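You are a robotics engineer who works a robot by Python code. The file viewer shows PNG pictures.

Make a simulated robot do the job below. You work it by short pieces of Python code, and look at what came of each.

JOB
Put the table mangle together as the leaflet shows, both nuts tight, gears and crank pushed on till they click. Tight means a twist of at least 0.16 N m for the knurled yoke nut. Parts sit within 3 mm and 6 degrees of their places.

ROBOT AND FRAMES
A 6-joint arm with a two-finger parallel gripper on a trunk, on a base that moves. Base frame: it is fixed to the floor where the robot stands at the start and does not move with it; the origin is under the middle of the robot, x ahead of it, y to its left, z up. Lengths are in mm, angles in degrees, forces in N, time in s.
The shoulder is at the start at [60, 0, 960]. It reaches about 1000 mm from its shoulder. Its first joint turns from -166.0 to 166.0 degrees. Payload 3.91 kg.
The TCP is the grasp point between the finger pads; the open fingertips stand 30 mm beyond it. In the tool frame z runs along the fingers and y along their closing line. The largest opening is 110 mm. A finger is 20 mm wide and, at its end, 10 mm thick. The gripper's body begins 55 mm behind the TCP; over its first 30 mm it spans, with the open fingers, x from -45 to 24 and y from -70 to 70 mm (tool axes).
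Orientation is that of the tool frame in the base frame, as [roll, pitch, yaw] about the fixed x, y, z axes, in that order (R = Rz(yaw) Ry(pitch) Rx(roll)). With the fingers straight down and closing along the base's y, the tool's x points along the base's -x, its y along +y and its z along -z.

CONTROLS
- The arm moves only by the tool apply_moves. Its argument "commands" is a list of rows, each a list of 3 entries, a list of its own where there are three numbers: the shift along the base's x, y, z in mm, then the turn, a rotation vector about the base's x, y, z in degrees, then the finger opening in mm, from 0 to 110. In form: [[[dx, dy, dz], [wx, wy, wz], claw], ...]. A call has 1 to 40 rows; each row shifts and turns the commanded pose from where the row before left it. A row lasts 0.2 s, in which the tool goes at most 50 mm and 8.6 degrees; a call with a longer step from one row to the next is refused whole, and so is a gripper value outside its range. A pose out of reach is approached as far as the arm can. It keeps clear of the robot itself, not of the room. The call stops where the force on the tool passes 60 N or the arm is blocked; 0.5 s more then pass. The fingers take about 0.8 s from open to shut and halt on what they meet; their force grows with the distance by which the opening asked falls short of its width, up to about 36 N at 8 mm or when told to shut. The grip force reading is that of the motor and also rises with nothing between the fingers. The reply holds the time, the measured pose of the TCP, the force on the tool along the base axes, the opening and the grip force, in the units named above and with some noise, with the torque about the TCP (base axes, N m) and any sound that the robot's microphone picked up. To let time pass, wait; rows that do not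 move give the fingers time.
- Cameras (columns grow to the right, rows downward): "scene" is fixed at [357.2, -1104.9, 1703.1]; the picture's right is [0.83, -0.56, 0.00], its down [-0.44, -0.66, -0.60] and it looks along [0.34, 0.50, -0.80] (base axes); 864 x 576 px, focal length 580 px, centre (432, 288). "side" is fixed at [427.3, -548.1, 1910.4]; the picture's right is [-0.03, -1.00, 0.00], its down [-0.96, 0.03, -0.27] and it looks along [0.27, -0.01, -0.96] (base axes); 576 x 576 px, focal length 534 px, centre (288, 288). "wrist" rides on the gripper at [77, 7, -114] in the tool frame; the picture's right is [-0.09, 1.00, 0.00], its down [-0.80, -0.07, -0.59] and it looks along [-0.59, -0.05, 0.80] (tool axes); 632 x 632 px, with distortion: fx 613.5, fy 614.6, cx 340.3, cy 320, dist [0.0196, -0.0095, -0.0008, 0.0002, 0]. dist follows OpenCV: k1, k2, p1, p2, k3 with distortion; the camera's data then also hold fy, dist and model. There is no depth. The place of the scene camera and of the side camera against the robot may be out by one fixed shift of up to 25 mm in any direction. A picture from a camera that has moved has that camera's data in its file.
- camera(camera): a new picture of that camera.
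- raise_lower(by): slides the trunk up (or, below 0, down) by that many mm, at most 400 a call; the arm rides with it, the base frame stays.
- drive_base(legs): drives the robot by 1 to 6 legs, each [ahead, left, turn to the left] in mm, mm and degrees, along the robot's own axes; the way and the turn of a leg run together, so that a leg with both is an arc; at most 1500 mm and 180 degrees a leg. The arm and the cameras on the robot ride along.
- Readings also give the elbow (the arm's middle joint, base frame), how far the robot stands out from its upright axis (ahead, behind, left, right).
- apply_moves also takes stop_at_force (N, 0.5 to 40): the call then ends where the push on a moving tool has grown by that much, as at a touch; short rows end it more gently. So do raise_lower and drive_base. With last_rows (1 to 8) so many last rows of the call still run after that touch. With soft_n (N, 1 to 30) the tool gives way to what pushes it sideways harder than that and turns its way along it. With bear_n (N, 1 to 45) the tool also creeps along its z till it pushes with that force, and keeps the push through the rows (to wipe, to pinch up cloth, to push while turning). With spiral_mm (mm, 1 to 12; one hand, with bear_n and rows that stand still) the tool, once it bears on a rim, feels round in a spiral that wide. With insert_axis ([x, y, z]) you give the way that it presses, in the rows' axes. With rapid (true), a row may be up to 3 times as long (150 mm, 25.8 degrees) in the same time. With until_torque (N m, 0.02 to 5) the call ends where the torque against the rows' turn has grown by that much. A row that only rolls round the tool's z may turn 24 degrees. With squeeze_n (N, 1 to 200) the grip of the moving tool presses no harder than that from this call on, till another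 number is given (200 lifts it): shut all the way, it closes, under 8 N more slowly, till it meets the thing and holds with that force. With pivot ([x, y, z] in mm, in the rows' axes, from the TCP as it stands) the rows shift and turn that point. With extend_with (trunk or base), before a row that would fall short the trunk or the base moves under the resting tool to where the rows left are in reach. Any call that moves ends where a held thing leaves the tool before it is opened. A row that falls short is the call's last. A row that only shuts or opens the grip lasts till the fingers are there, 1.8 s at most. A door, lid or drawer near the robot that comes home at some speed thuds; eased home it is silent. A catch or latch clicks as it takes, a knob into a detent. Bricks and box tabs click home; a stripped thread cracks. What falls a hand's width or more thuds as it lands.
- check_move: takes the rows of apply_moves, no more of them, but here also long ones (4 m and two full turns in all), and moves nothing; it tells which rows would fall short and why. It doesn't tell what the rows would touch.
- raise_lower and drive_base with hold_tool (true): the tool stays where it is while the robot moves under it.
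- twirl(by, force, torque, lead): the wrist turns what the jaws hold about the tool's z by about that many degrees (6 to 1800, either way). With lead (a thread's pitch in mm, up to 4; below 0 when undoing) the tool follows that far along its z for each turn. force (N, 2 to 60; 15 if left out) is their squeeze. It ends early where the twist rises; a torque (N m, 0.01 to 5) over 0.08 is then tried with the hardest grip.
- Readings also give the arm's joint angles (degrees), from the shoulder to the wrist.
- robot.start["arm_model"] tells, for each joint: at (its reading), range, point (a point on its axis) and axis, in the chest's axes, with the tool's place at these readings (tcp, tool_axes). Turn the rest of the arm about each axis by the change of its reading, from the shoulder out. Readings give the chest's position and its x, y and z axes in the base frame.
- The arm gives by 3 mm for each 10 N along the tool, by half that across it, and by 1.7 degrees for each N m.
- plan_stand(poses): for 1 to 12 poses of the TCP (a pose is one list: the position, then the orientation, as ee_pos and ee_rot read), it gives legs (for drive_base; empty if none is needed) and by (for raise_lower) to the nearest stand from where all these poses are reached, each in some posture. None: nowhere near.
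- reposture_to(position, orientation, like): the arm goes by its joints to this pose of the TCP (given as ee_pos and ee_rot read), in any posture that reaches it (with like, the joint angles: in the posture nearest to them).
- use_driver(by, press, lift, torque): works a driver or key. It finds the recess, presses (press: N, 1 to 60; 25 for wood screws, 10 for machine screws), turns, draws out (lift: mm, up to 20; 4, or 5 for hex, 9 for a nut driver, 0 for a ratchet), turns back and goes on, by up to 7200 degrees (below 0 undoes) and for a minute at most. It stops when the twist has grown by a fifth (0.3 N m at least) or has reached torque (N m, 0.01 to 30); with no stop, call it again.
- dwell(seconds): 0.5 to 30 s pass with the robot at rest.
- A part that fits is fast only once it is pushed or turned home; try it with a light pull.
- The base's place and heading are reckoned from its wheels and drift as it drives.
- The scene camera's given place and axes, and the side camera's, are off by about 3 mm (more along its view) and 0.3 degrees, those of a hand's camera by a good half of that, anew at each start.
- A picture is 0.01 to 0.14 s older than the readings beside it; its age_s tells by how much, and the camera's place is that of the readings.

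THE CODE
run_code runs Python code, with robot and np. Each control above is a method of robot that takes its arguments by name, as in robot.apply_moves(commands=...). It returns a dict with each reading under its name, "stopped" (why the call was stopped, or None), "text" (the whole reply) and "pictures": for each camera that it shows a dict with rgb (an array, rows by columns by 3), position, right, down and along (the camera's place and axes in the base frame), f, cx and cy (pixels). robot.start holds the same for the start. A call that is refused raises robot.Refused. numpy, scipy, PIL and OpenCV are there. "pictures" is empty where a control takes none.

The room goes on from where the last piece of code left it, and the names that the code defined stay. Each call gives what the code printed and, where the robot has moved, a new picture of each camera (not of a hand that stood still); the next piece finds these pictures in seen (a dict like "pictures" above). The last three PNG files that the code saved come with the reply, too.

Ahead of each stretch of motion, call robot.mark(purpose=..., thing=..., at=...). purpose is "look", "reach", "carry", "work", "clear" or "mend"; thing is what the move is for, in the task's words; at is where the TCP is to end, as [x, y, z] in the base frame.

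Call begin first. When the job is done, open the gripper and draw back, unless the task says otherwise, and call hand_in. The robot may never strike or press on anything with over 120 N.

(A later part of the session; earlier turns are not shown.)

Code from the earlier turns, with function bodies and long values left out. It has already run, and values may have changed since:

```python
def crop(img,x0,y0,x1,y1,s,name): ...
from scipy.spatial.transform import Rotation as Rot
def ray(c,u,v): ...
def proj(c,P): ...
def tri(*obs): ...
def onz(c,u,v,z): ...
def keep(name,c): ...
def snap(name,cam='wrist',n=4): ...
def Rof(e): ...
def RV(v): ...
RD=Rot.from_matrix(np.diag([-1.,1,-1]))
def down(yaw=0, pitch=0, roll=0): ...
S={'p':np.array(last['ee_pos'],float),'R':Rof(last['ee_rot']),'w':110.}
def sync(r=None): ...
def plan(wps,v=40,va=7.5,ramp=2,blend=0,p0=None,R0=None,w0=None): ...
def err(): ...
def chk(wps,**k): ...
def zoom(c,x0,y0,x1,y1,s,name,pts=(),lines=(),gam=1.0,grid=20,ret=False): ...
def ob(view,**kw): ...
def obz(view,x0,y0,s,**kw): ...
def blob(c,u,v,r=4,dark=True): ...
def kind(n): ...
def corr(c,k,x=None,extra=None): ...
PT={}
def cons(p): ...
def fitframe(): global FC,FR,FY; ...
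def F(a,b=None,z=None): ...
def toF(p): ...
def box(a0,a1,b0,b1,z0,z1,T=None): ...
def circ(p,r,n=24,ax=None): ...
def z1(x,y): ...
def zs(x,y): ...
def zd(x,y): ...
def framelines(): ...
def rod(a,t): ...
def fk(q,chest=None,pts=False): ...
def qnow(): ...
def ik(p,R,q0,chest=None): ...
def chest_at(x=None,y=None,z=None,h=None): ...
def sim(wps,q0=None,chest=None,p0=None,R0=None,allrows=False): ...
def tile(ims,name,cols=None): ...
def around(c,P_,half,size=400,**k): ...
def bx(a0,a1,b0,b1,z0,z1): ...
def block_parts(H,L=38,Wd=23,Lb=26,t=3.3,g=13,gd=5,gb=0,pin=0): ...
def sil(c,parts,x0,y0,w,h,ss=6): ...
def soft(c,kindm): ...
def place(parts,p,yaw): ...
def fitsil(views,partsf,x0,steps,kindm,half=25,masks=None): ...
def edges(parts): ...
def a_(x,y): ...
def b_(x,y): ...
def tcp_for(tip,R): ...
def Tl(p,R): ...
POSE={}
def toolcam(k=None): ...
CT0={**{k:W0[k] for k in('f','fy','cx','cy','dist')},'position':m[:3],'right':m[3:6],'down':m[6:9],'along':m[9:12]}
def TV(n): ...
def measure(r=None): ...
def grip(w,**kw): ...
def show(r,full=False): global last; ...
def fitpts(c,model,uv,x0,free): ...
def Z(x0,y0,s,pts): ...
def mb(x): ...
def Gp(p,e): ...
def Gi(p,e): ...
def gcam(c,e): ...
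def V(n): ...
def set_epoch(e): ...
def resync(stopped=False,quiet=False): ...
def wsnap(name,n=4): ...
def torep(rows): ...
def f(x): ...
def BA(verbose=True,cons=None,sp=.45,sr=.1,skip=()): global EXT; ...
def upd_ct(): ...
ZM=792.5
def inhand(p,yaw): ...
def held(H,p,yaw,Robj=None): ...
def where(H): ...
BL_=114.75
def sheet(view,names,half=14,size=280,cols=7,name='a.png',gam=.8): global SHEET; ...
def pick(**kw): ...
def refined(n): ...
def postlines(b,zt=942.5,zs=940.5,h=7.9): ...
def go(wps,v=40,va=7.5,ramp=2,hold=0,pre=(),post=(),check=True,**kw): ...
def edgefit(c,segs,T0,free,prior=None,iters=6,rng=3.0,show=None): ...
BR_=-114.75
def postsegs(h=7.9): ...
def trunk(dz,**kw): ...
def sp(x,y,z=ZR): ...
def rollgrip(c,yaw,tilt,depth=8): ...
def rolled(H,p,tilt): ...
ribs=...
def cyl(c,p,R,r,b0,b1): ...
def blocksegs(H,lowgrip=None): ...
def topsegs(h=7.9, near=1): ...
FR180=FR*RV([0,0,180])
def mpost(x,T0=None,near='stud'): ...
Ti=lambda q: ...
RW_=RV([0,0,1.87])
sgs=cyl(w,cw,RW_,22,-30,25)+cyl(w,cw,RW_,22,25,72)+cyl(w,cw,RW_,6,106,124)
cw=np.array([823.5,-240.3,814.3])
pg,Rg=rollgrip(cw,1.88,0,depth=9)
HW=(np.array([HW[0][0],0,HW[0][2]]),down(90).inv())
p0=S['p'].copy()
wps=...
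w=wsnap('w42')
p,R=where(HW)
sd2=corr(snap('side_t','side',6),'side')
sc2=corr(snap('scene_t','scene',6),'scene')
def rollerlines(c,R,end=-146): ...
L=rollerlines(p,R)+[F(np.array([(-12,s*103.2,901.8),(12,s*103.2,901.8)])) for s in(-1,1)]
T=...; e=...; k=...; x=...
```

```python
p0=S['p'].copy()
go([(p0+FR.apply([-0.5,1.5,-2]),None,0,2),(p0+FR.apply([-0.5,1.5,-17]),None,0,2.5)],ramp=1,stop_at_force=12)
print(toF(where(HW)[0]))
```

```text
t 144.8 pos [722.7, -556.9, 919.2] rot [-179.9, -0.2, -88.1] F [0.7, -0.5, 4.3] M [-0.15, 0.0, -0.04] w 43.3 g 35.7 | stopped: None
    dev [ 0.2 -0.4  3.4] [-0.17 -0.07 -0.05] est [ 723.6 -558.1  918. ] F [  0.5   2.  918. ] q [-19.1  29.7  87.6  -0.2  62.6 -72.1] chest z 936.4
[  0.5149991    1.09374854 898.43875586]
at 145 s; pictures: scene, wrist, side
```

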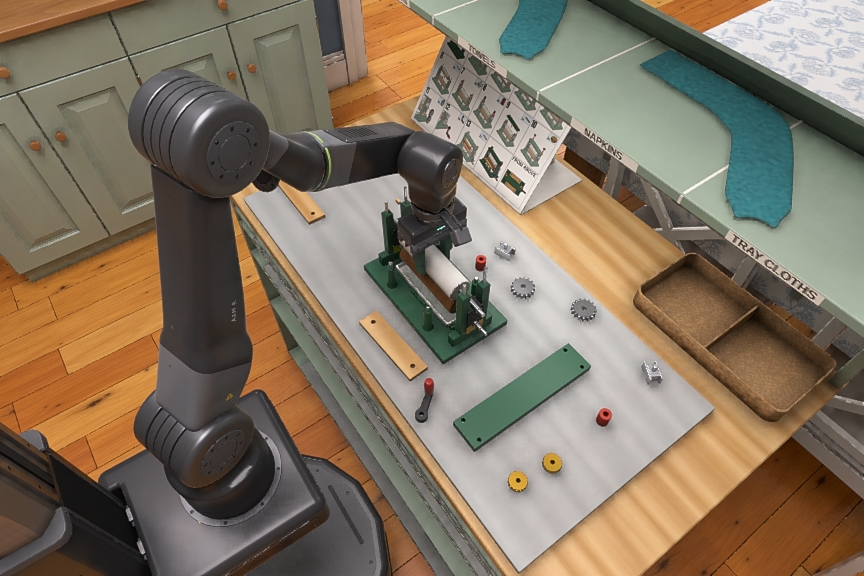

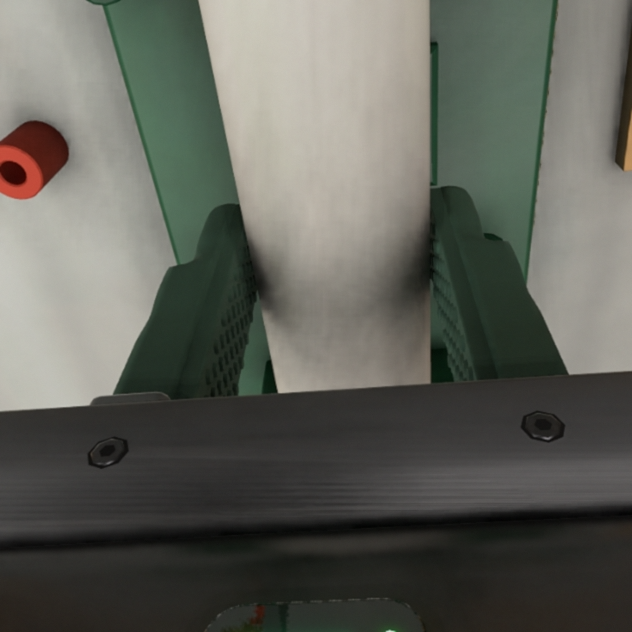

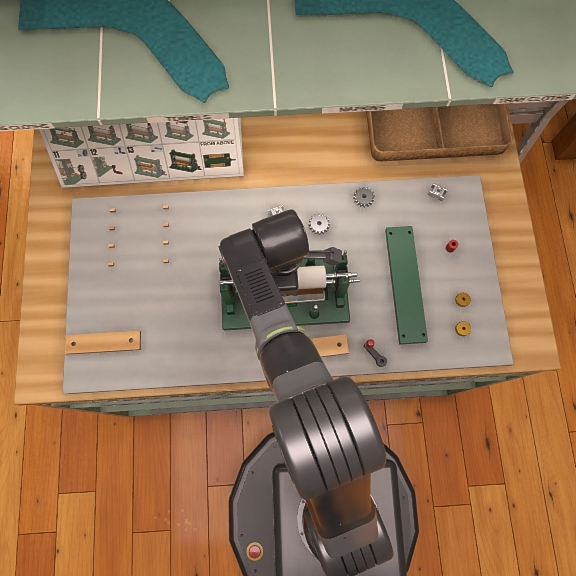

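```python
w1=V('w1'); A=onz(w1,290+762/4,1325/4,812.3);B=onz(w1,290+927/4,1272/4,812.3);C=onz(w1,290+789/4,1396/4,812.3);D=onz(w1,290+946/4,1345/4,812.3)
d=B+D-A-C; ys1=np.degrees(np.arctan2(d[1],d[0])); print(ys1,(A+B+C+D)/4,PT['sil1'],np.linalg.norm(d)/2)
s1=np.r_[PT['sil1'][:2],ZM]
robot.mark(purpose='clear',thing='white roller',at=(S['p']+[0,0,45]).round().tolist())
grip(54)
Rg=down(ys1); pg=s1+[0,0,35]
robot.mark(purpose='reach',thing='silver top cap',at=pg.round().tolist())
p0=S['p'].copy()
wps=[(p0+[0,0,20],None,54,20),(p0+[5,0,48],None,54,30),([790,-555,962],down(98),48),([835,-552,915],down(ys1-3),44),([885,-550,876],Rg,44,30),(pg+[0,0,38],None,44,15)]
sim(wps)
go(wps,hold=1)
w=wsnap('w43'); sg=blocksegs(20)
x,T,e,k=edgefit(w,sg,(s1,RV([0,0,ys1])),[0,1,2,5],prior=[5,5,1,3],rng=8); print(x.round(2),T[0],e,k)
zoom(w,260,60,420,260,5,'a.png',lines=[T[1].apply(np.array(s))+T[0] for s in sg],pts=[PT['sil1']],gam=1.1)
```

```text
109.16914531426372 [ 908.075 -549.35   812.3  ] [ 906.07299277 -550.10757877  823.61603779] 35.78410960188889
t 147.2 pos [722.5, -556.4, 918.9] rot [-180.0, 0.2, -88.2] F [-0.2, 0.4, 0.1] M [-0.01, 0.0, 0.03] w 54.5 g 0.1 | stopped: None
    mean force: [0.17, 0.16, -0.91]
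    dev [0.1 0.6 1.7] [ 0.24 -0.02 -0.12] est [ 723.6 -557.6  917.9] F [  0.5   2.4 917.9] q [-19.1  29.6  87.7   0.1  62.5 -72.3] chest z 936.2
[ 724. -558.  937.] q [-19.  29.  86.   0.  65. -72.] min|J5| 62.0 maxstep 3.0    wrist [ 723. -558. 1142.] elbow [ 413. -598. 1338.]
[ 729. -558.  965.] q [-19.  27.  83.   0.  70. -73.] min|J5| 65.0 maxstep 4.0    wrist [ 728. -558. 1170.] elbow [ 404. -602. 1341.]
[ 790. -555.  962.] q [-17.  35.  72.   0.  73. -81.] min|J5| 70.0 maxstep 3.0    wrist [ 790. -555. 1167.] elbow [ 455. -591. 1318.]
[ 835. -552.  915.] q [-16.  43.  66.   0.  71. -90.] min|J5| 71.0 maxstep 2.0    wrist [ 835. -552. 1120.] elbow [ 506. -580. 1285.]
[ 885. -550.  876.] q [-15.  51.  57.   0.  71. -94.] min|J5| 71.0 maxstep 3.0    wrist [ 885. -550. 1081.] elbow [ 554. -572. 1244.]
[ 906. -550.  866.] q [-14.  55.  53.   0.  73. -94.] min|J5| 71.0 maxstep 2.0    wrist [ 906. -550. 1071.] elbow [ 572. -571. 1226.]
t 149.6 pos [903.6, -551.4, 861.6] rot [179.8, 0.1, -70.7] F [0.0, 0.0, -0.2] M [0.03, 0.0, -0.02] w 43.7 g 0.2 | stopped: None
    dev [-1.4 -2.  -4.8] [0.02 0.23 0.02] est [ 905.3 -551.2  862.8] F [182.4   2.8 862.8] q [-14.2  54.3  53.8   0.1  71.9 -94.4] chest z 937.1
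[-2.67 -0.53  4.28  0.    0.   -1.74] [ 907.45356812 -552.45858119  796.78349272] 0.87 59/108
at 150 s; pictures: scene, wrist, side, a.png
```

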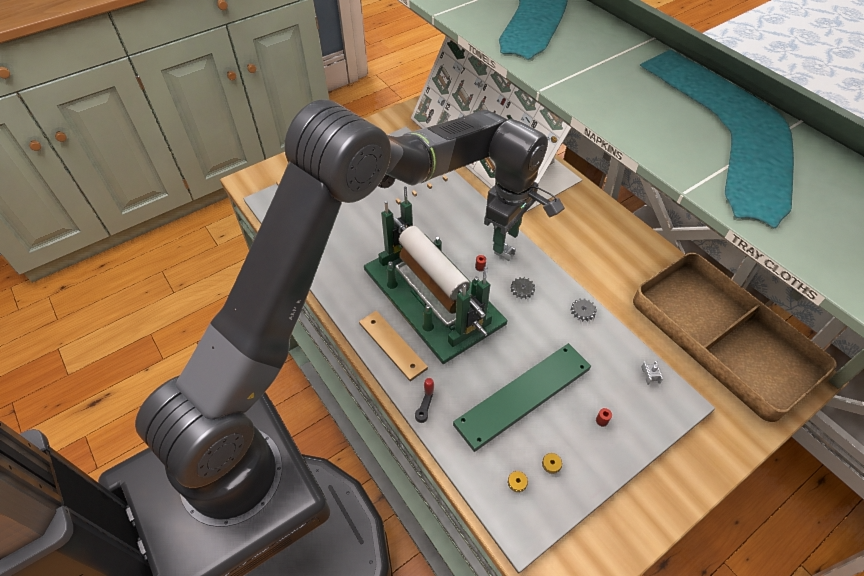

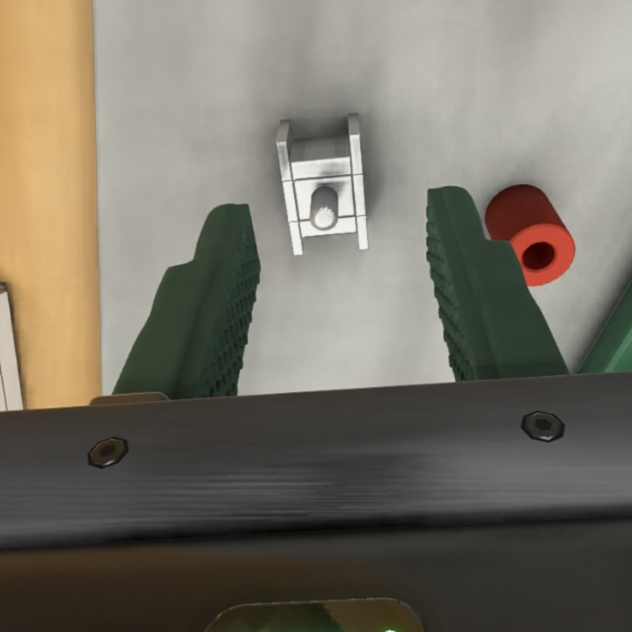

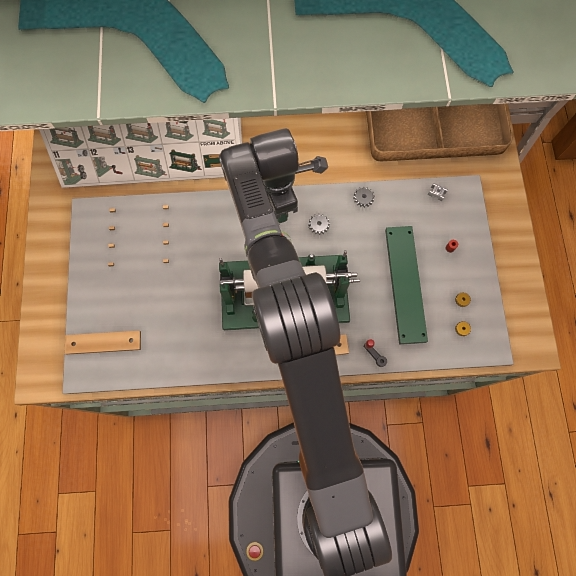

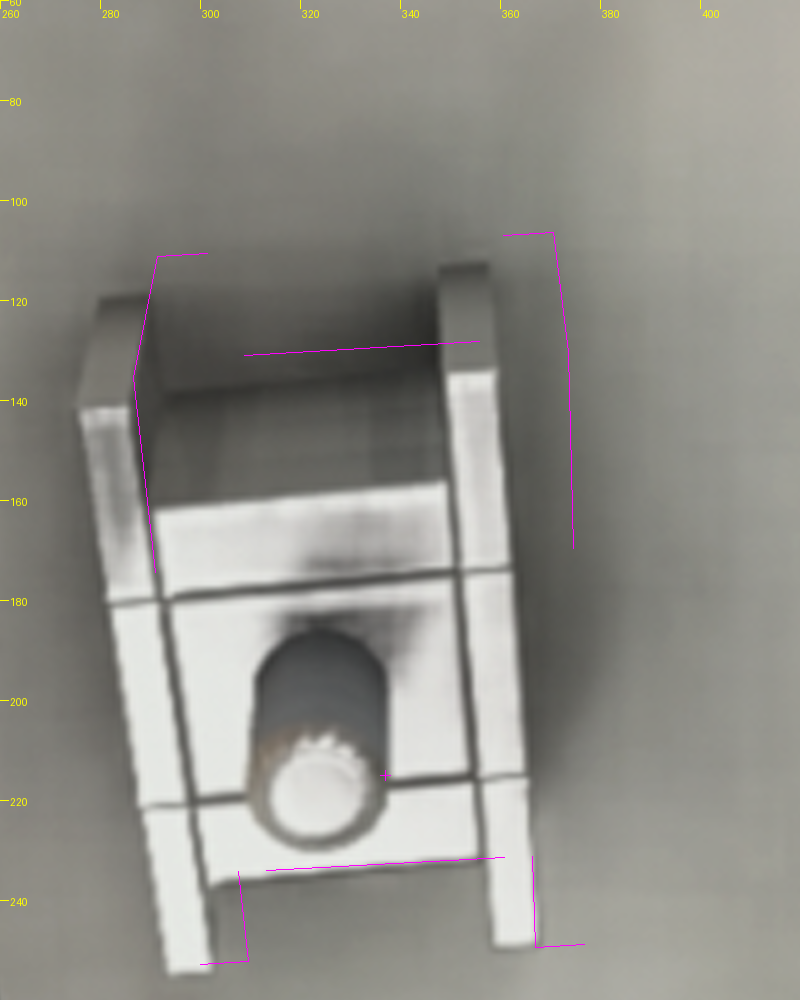

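```python
S['n']=0; resync(); w=wsnap('w43')
uv=Z(260,60,5,[(99,298),(146,294),(488,262),(439,266),(80,411),(129,406),(496,370),(447,374),(168,974),(212,971),(537,943),(494,946),(300,497),(345,870),(303,383)])
x,e=fitpts(w,mb,uv,[*s1[:2],ys1,20,35.8,23.1,23.6,2.9,ZM],[0,1,2,3,8]);print(x.round(2),e)
HS_H=x[3]
s1=np.r_[x[:2],x[8]]; ys1=x[2]; Rg=down(ys1); pg=s1+[0,0,34.5]
print('pin top',onz(w,260+318/5,60+790/5,823.6))
ob('w43',sil1=(260+318/5,60+793/5),red1=blob(w,538.5,255.5,20))
go([(pg+[0,0,10],Rg,38,12),(pg,Rg,34,8)],ramp=1)
grip(0)
w=wsnap('w44'); HS=inhand(s1,ys1); print(HS[0])
t=TV('w44'); l,hw,tt,lb=17.9,11.55,2.9,11.8; H=HS_H
sgS=[((-lb,-7,H),(-lb,7,H)),((lb,-7,H),(lb,7,H))]
for s in(-1,1): sgS+=[((-l,s*hw,H),(-l,s*(hw-tt),H)),((l,s*hw,H),(l,s*(hw-tt),H)),((-l,s*hw,H),(-8,s*hw,H)),((-l,s*hw,0),(-l,s*(hw-tt),0)),((l,s*(hw-tt),H),(lb,s*(hw-tt),H))]
x,T,e,k=edgefit(t,sgS,(np.r_[HS[0][0],0,HS[0][2]],RD.inv()),[0,1,2],prior=[5,5,2],rng=4); print(x.round(2),T[0],e,k)
zoom(t,260,130,420,330,4.5,'a.png',lines=[T[1].apply(np.array(s))+T[0] for s in sgS],gam=1.0)
```

```text
dev [-1.  -1.5 -3.6] [0.01 0.17 0.02] est [ 904.7 -552.1  860.7] F [181.7   1.9 860.7] q [-14.2  54.3  53.8   0.1  71.9 -94.4] chest z 937.1
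[ 909.04 -549.88  109.44   18.01   35.8    23.1    23.6     2.9   792.31] 0.35729342929535624
pin top [ 909.1 -550.3  823.6]
t 150.7 pos [907.5, -547.1, 829.8] rot [-179.9, -0.2, -70.5] F [0.7, 0.4, -0.4] M [-0.01, 0.04, -0.01] w 33.9 g 0.1 | stopped: None
    dev [-0.   2.1  4.1] [-0.08 -0.2   0.06] est [ 909.  -548.7  829.1] F [186.2   5.1 829.1] q [-14.6  56.9  54.2  -0.1  68.7 -94.3] chest z 937.1
t 151.5 pos [908.0, -546.1, 830.3] rot [-179.9, -0.2, -70.5] F [1.6, -0.1, -1.1] M [0.05, 0.01, 0.0] w 22.6 g 35.8 | stopped: None
    mean force: [0.02, -0.03, 0.16]
    dev [0.4 1.3 0.7] [-0.1  -0.01 -0.02] est [ 909.3 -548.2  829.3] F [186.4   5.7 829.3] q [-14.5  57.   54.1  -0.1  68.7 -94.4] chest z 937.1
[ 1.46371368  0.8170358  36.96638661]
[-0.06  0.02  0.41  0.    0.    0.  ] [ 1.52242201  0.01950577 36.55705345] 0.37 69/70
at 152 s; pictures: scene, wrist, side, a.png
```

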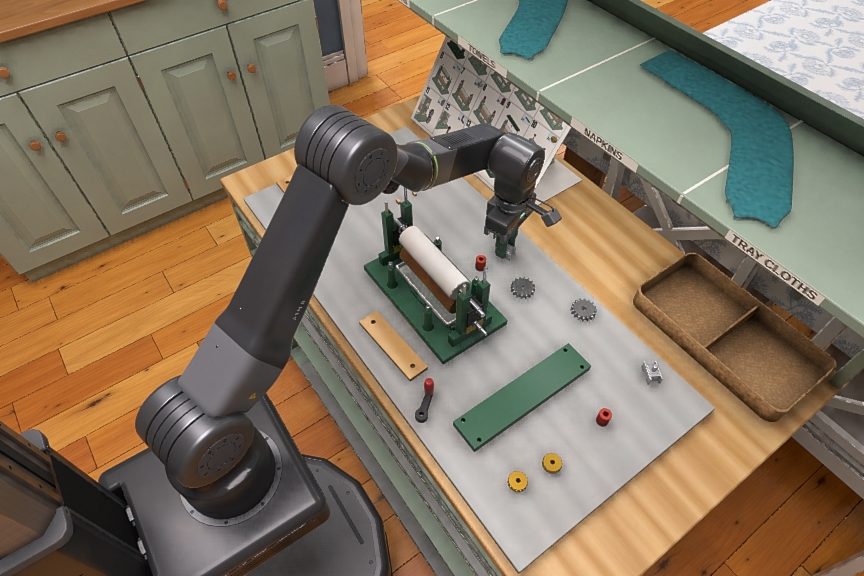

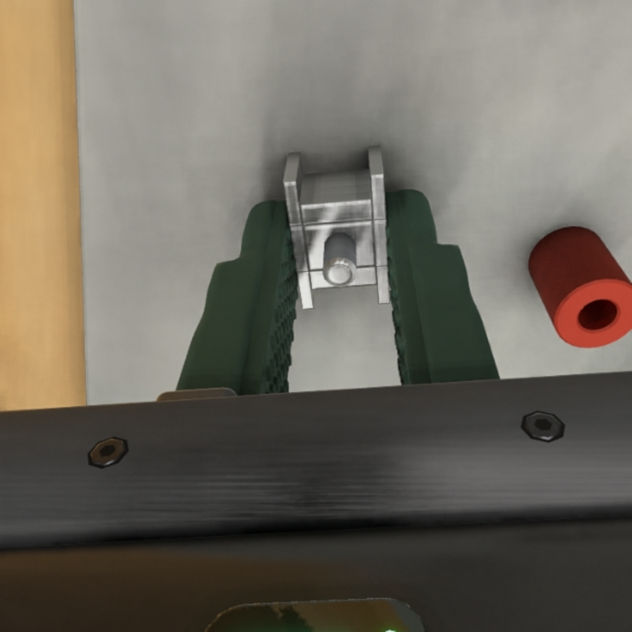

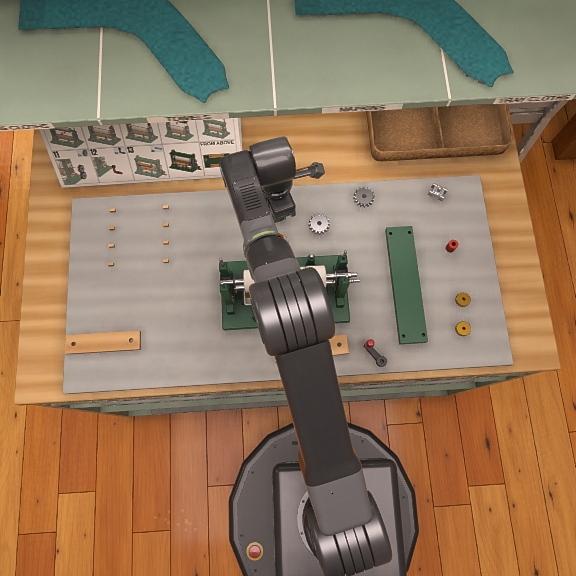

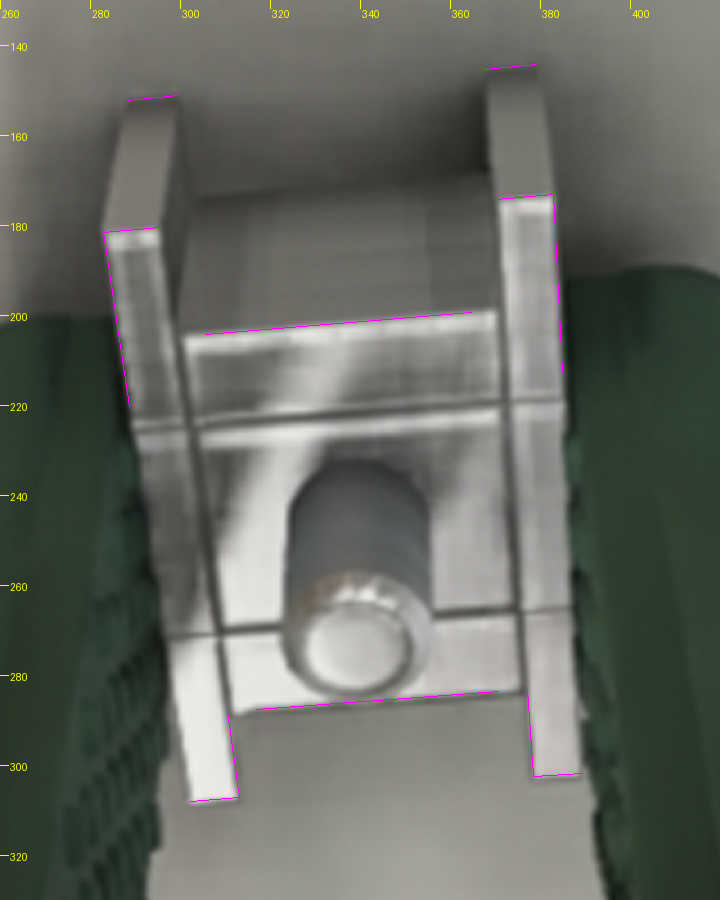

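```python
HS=(T[0],RD.inv())
robot.mark(purpose='carry',thing='silver top cap',at=held(HS,F(0,BL_,901.5),FY)[0].round().tolist())
p0=S['p'].copy()
wps=[(p0+[-3,0,18],None,0,18),(p0+[-40,5,52],down(103),0,30),([815,-510,960],down(65),0),(*held(HS,F(35,95,994),FY+18),0),(*held(HS,F(1,BL_-1,994),FY),0,20),(*held(HS,F(0.8,BL_+.3,985),FY),0,10),(*held(HS,F(0.8,BL_+.3,947),FY),0,12)]
go(wps,hold=1)
w=wsnap('w45'); p,R=where(HS); print(toF(p))
q=proj(w,mpost([0,0,0,8],(F(0,BL_,0),FR),'pin'))
zoom(w,260,40,420,260,5,'a.png',pts=list(q),lines=[R.apply(np.array(s))+p for s in sgS],gam=.7)
```

```text
t 156.3 pos [719.9, -442.3, 983.3] rot [-179.7, 0.1, -178.0] F [0.3, 0.2, -0.9] M [-0.02, -0.02, -0.04] w 22.6 g 36.3 | stopped: None
    dev [-0.4  1.7 -0.3] [-0.31 -0.03  0.05] est [ 721.4 -444.1  983.4] F [  2.1 116.  983.4] q [-31.6  29.5  76.2  -0.3  74.3  30.2] chest z 935.3
[  0.61921835 115.85896482 946.81703168]
at 156 s; pictures: scene, wrist, side, a.png
```

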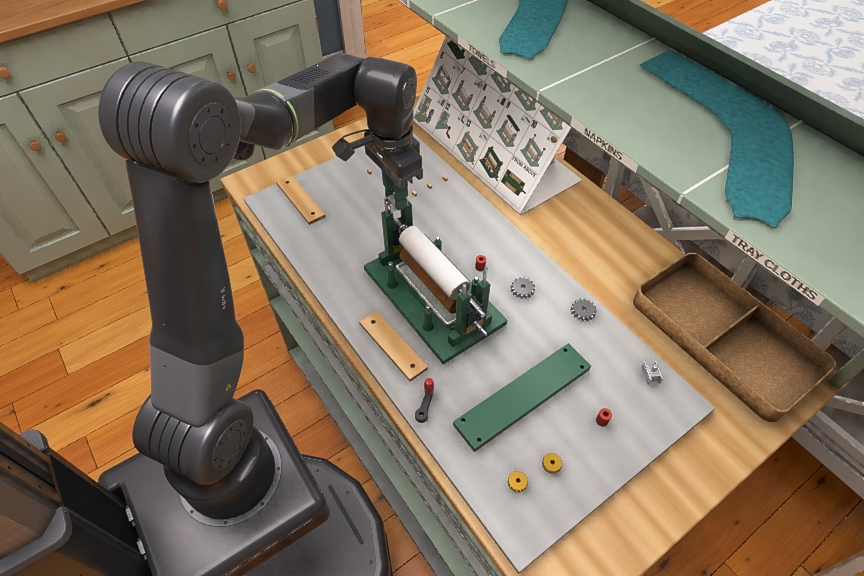

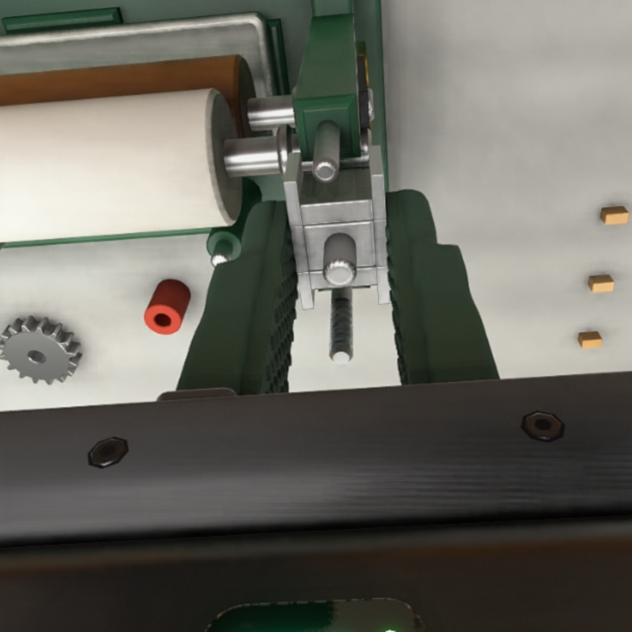

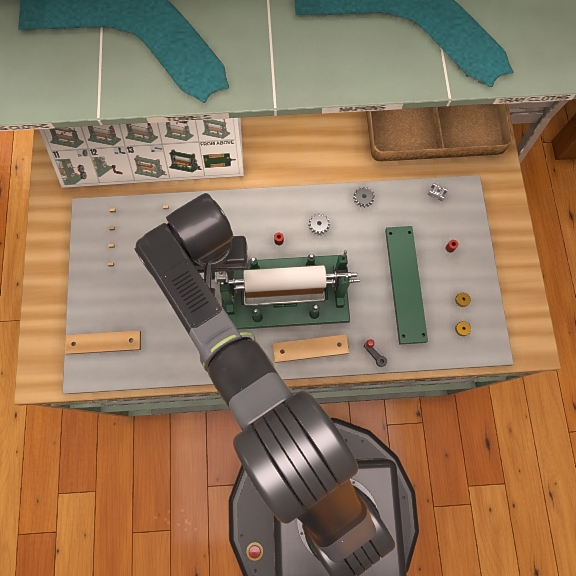

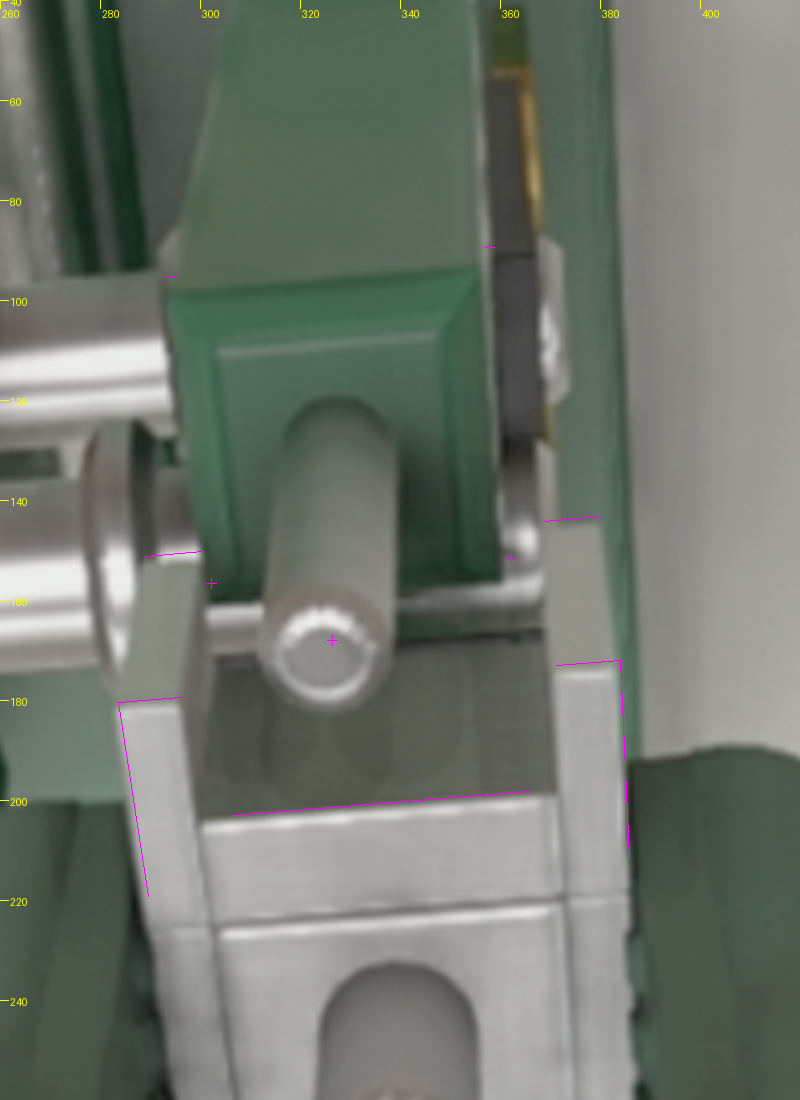

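```python
def slot_rel(w,H,uv,b,near='pin',flip=False):
    # offset of the held block from the slot, both measured in one picture
    t=corr(CT0,'wrist'); 
    Rc=Rot.from_matrix(np.array([w['right'],w['down'],w['along']]).T)*Rot.from_matrix(np.array([t['right'],t['down'],t['along']]).T).inv()
    pt=w['position']-Rc.apply(t['position']); p=pt+Rc.apply(H[0])
    Rf=FR180 if flip else FR
    x,e=fitpts(w,lambda x:mpost(x,(F(0,b,0),Rf),near),uv,[0,0,0,8],[0,1,3])
    rel=toF(p)-toF(F(0,b,0)+Rf.apply([x[0],x[1],0])); print('post',x.round(2),round(e,2),'rel',rel.round(2)); return rel
rel=slot_rel(w,HS,Z(260,40,5,[(167,294),(478,264),(202,604),(501,580),(325,658)]),BL_)
obz('w45',260,40,5,pinFL=(325,658)); ob('w45',studBL=(341.5,359.5),red1=blob(w,163.5,319.5,12),gear1=blob(w,36,357,12))
p0=S['p'].copy(); d=FR.apply([-rel[0],-rel[1],0])
go([(p0+d+[0,0,-2.5],None,0,2),(p0+d+[0,0,-14],None,0,3.5),(p0+d+[0,0,-38],None,0,5),(p0+d+[0,0,-52],None,0,2.5)],ramp=1,stop_at_force=12)
print(toF(where(HS)[0]))
```

```text
post [ 0.9  -0.53  0.    8.03] 0.54 rel [ -0.02   1.38 946.8 ]
t 160.1 pos [721.4, -445.2, 939.8] rot [-179.7, -0.2, -178.0] F [-2.5, 1.8, 2.0] M [0.02, 0.1, -0.02] w 22.6 g 36.1 | stopped: stopped in row 16: the force on the tool changed by as much as was asked; the commanded pose now lies on the row's line, as far along as the tool got
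    stopped in row 16: the force on the tool changed by as much as was asked; the commanded pose now lies on the row's line, as far along as the tool got
    dev [-0.1  0.1  8.1] [-0.19  0.14  0.03] est [ 721.5 -445.8  939.6] F [  2.2 114.2 939.6] q [-31.3  32.2  79.9  -0.2  68.1  29.9] chest z 935.2
[  0.58314721 114.05128752 903.06156054]
at 160 s; pictures: scene, wrist, side
```

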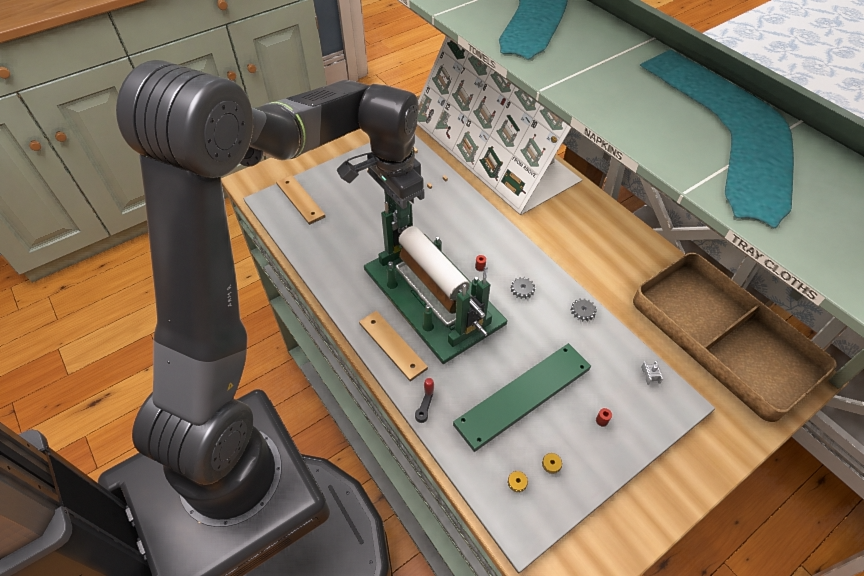

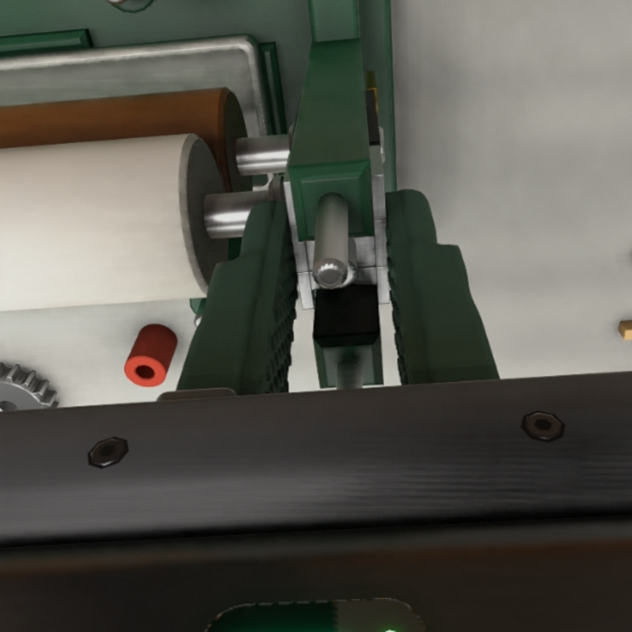

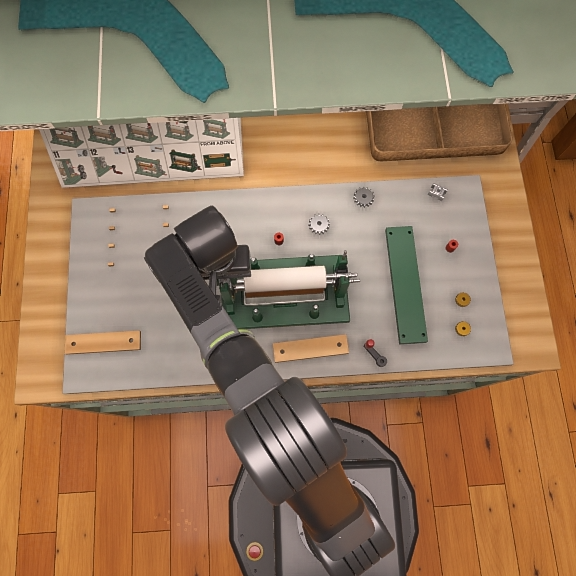

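```python
upd_ct()
wsnap('w46')
robot.mark(purpose='clear',thing='silver top cap',at=(S['p']+[0,0,85]).round().tolist())
grip(32)
wsnap('w47')
sc=V('scene_a'); sd=V('side_a')
# second cap from the fixed cameras: top corners of its cheeks
cs=[onz(sd,420+(u-1440)/10,173+v/10,810.3) for u,v in((1580,106),(1712,163),(1676,247),(1534,184))]
s2=np.r_[np.mean(cs,0)[:2],ZM]; d=cs[0]+cs[3]-cs[1]-cs[2]; ys2=np.degrees(np.arctan2(d[1],d[0])); print(s2,ys2,PT['sil2'])
Rg=down(ys2); pg=s2+[0,0,39]
robot.mark(purpose='reach',thing='second silver top cap',at=pg.round().tolist())
p0=S['p'].copy()
wps=[(p0+[0,0,20],None,32,20),(p0+[0,0,82],None,32),([770,-580,1030],down(20),36),([830,-800,960],down(50),42),([868,-880,890],down(ys2),44),(pg+[-15,3,42],Rg,44,25),(pg+[0,0,34],None,44,10)]
sim(wps)
go(wps,hold=1)
w=wsnap('w48')
tile([zoom(V(n),280,130,410,330,4,None,ret=True,gam=.7) for n in('w46','w47')]+[zoom(w,260,90,420,290,4,None,ret=True,lines=[RV([0,0,ys2]).apply(np.array(s))+s2 for s in sgS])],'a.png')
```

```text
CT [  76.94    7.26 -115.1 ] 65
t 161.7 pos [721.8, -445.4, 940.2] rot [-179.7, -0.2, -178.0] F [-0.9, -0.3, -0.3] M [0.05, 0.01, 0.0] w 32.6 g 0.1 | stopped: None
    mean force: [-0.76, -0.11, -0.04]
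    dev [ 0.4 -0.2  0.4] [-0.02 -0.01  0.  ] est [ 721.7 -445.9  939.8] F [  2.4 114.1 939.8] q [-31.3  32.2  79.9  -0.2  68.1  30. ] chest z 935.3
[ 946.725 -916.1    792.5  ] 61.97305014530597 [ 942.7 -909.4  838.1]
[ 722. -446.  960.] q [-31.  31.  78.  -0.  71.  30.] min|J5| 68.0 maxstep 3.0    wrist [ 722. -445. 1165.] elbow [ 412. -559. 1330.]
[ 722. -446. 1022.] q [-31.  28.  73.  -0.  80.  30.] min|J5| 71.0 maxstep 2.0    wrist [ 722. -445. 1227.] elbow [ 394. -570. 1340.]
[ 770. -580. 1030.] q [-15.  28.  70.   0.  82.  -5.] min|J5| 80.0 maxstep 4.0    wrist [ 770. -580. 1235.] elbow [ 416. -609. 1337.]
[ 830. -800.  960.] q [  9.  41.  62.   0.  77. -58.] min|J5| 77.0 maxstep 5.0    wrist [ 830. -800. 1165.] elbow [ 503. -687. 1293.]
[ 868. -880.  890.] q [ 15.  52.  53.   0.  75. -77.] min|J5| 75.0 maxstep 3.0    wrist [ 868. -880. 1095.] elbow [ 561. -731. 1237.]
[ 932. -913.  873.] q [ 17.  64.  33.   0.  83. -78.] min|J5| 75.0 maxstep 8.0    wrist [ 932. -913. 1078.] elbow [ 612. -753. 1169.]
[ 947. -916.  865.] q [ 17.  67.  27.   0.  85. -78.] min|J5| 83.0 maxstep 3.0    wrist [ 947. -916. 1070.] elbow [ 624. -755. 1149.]
t 166.8 pos [949.0, -916.7, 864.1] rot [-179.9, 0.3, -118.3] F [0.0, 0.5, -0.4] M [0.02, -0.02, -0.01] w 43.4 g 0.2 | stopped: None
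    dev [ 3.7 -1.3 -1.2] [ 0.22 -0.19 -0.28] est [ 948.8 -916.8  864.9] F [ 213.7 -364.1  864.9] q [ 16.4  67.   27.6   0.3  85.2 -77.6] chest z 935.2
at 167 s; pictures: scene, wrist, side, a.png
```

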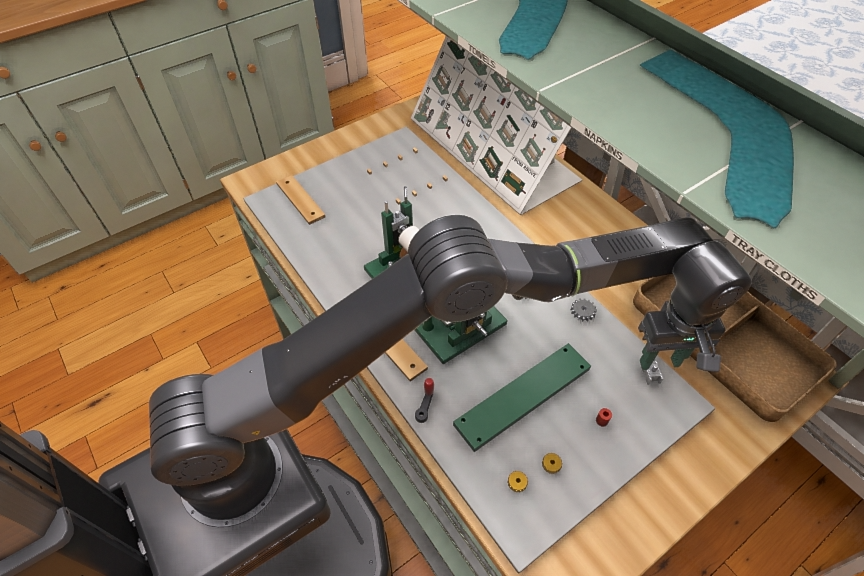

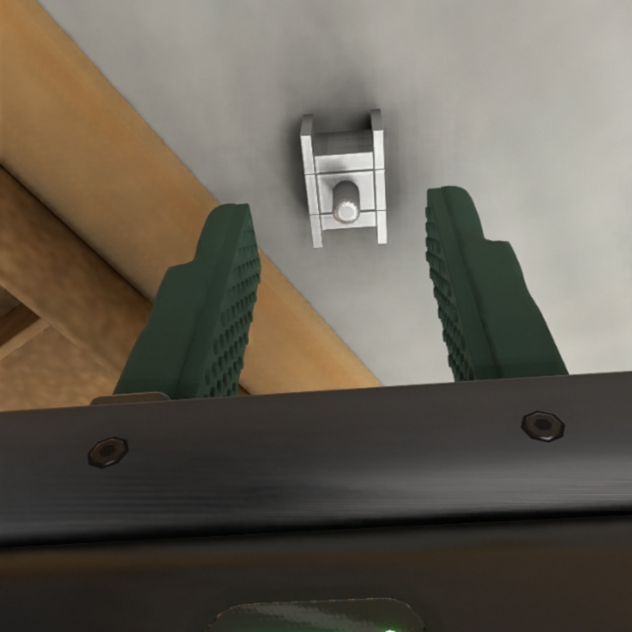

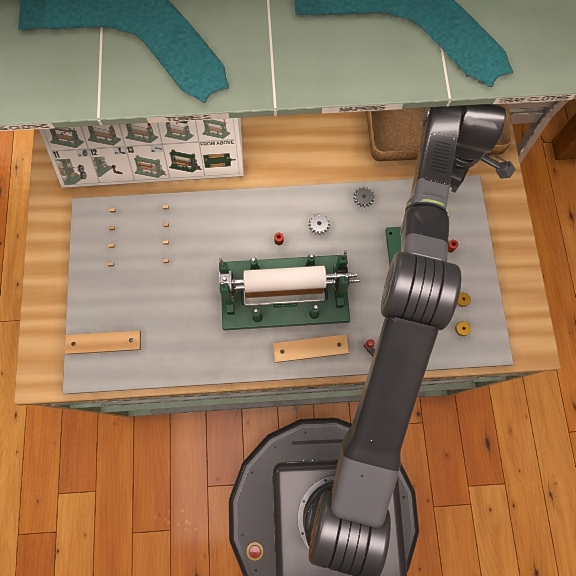

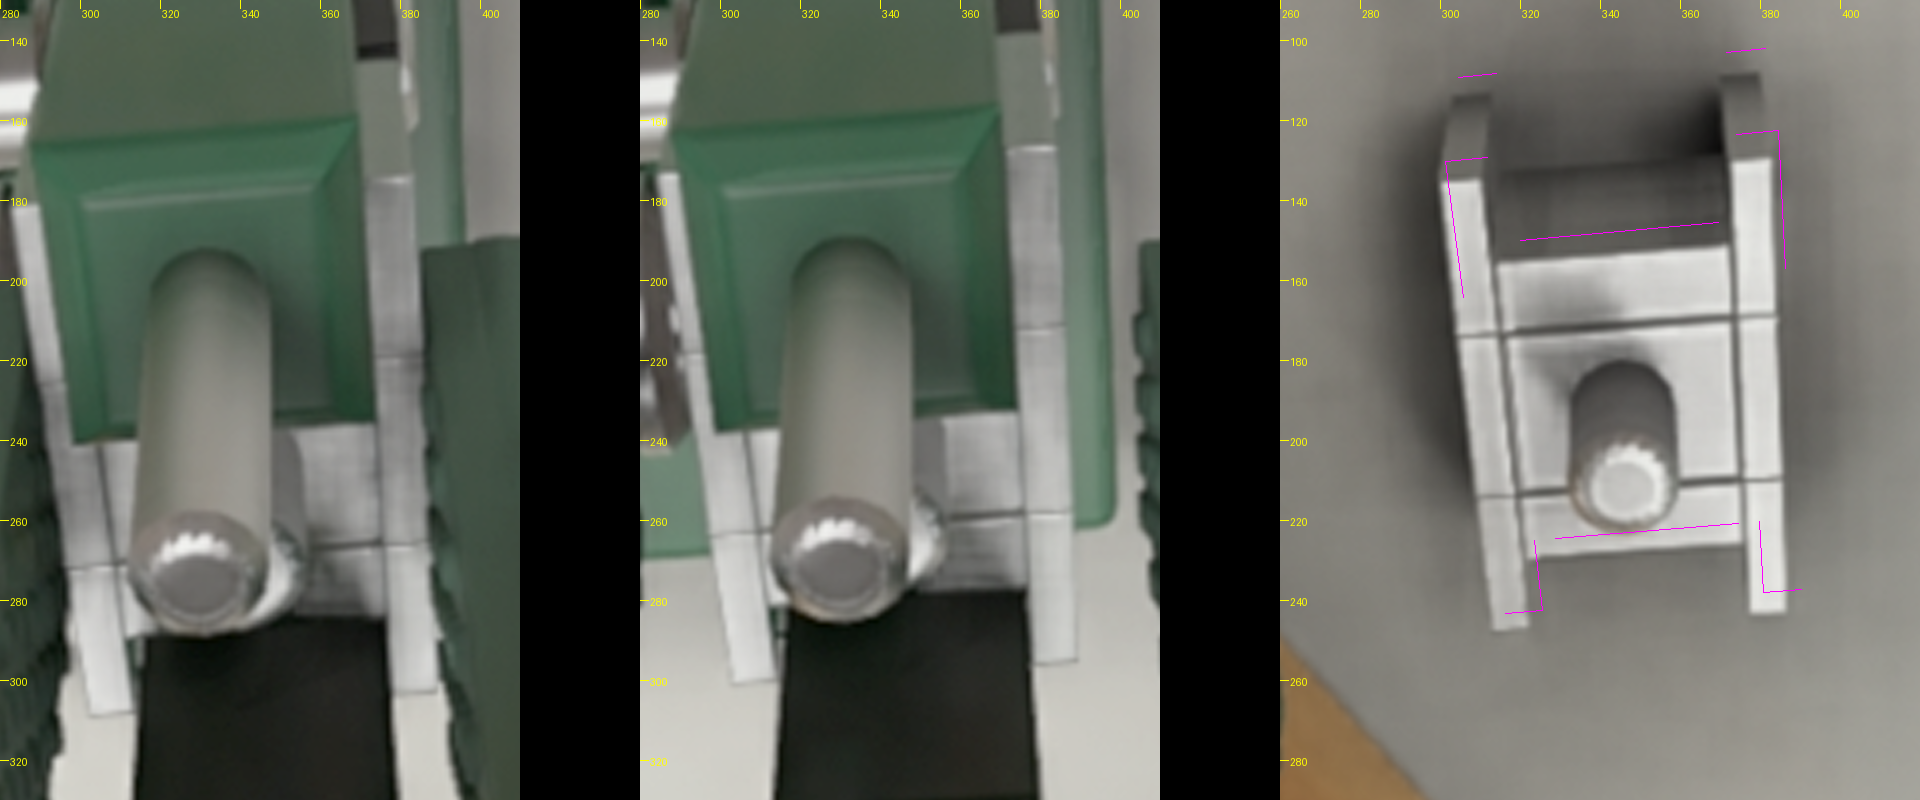

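```python
Rs=RV([0,0,ys2])
x,T,e,k=edgefit(w,sgS,(s2+Rs.apply([1.6,-0.7,0]),Rs),[0,1,2,5],prior=[5,5,1,3],rng=3); print(x.round(2),T[0],e,k); assert e<0.6
s2=T[0]; ys2=ys2+x[5]; Rg=down(ys2); pg=np.r_[s2[:2],ZM+38.5]
pg=pg-(S['tp']-S['p'])*0.7
go([(pg+[0,0,10],Rg,38,12),(pg,Rg,34,8)],ramp=1)
grip(0)
w=wsnap('w49'); HS=inhand(s2,ys2); print(HS[0])
t=TV('w49')
x,T,e,k=edgefit(t,sgS,(np.r_[HS[0][0],0,HS[0][2]],RD.inv()),[0,1,2],prior=[5,5,2],rng=5); print(x.round(2),T[0],e,k)
zoom(t,260,130,420,330,4,'a.png',lines=[T[1].apply(np.array(s))+T[0] for s in sgS],gam=1.0)
if e<0.6:
    HS=(T[0],RD.inv())
    robot.mark(purpose='carry',thing='second silver top cap',at=held(HS,F(0,BR_,901.5),FY)[0].round().tolist())
    p0=S['p'].copy()
    wps=[(p0+[-3,0,16],None,0,16),(p0+[-75,25,52],down(57),0,35),([810,-800,975],down(35),0),(*held(HS,F(25,BR_-25,995),FY+10),0),(*held(HS,F(1,BR_-1,994),FY),0,20),(*held(HS,F(0.9,BR_-.6,985),FY),0,10),(*held(HS,F(0.9,BR_-.6,947),FY),0,12)]
    go(wps,hold=1)
    w=wsnap('w50'); p,R=where(HS); print(toF(p))
    q=proj(w,mpost([0,0,0,8],(F(0,BR_,0),FR),'pin'))
    zoom(w,260,40,420,240,5,'b.png',pts=list(q),lines=[R.apply(np.array(s))+p for s in sgS],gam=.7)
```

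```text
[ 0.07 -0.26 -0.31  0.    0.   -0.9 ] [ 948.35713876 -915.07356625  792.19113955] 0.25 70/70
t 168.5 pos [947.9, -912.7, 830.7] rot [179.6, 0.3, -118.9] F [0.1, 0.8, 0.7] M [-0.03, -0.01, 0.01] w 39.5 g 0.1 | stopped: None
    dev [ 1.4  0.9 -1.2] [0.41 0.14 0.03] est [ 948.6 -914.4  830.5] F [ 213.5 -361.6  830.5] q [ 16.2  68.6  29.9   0.4  81.6 -76.9] chest z 935.2
t 169.0 pos [947.9, -912.7, 830.7] rot [-179.9, 0.4, -118.8] F [-0.5, 0.2, -0.3] M [-0.03, -0.02, 0.05] w 22.4 g 35.8 | stopped: None
    mean force: [0.04, -0.25, 0.52]
    dev [ 0.8  0.1 -0.6] [ 0.13 -0.29  0.05] est [ 948.6 -914.6  830.5] F [ 213.5 -361.9  830.5] q [ 16.2  68.3  30.5   0.3  80.9 -76.9] chest z 935.2
[ 0.68268081  0.01718014 38.33620772]
[ 0.2  -0.41  0.61  0.    0.    0.  ] [ 0.48342839 -0.41271091 37.72270053] 0.56 64/70
t 173.4 pos [725.8, -674.0, 985.6] rot [179.7, -0.2, -177.8] F [-0.2, 0.7, 0.4] M [-0.03, 0.0, -0.01] w 22.5 g 36.3 | stopped: None
    dev [-1.7  0.2  0.8] [0.15 0.24 0.27] est [ 727.4 -674.8  985.1] F [   0.5 -114.8  985.1] q [-5.  24.7 83.   0.1 72.6  3.4] chest z 934.7
[  -0.13752334 -115.1470747   947.42115927]
at 173 s; pictures: scene, wrist, side, a.png, b.png
```

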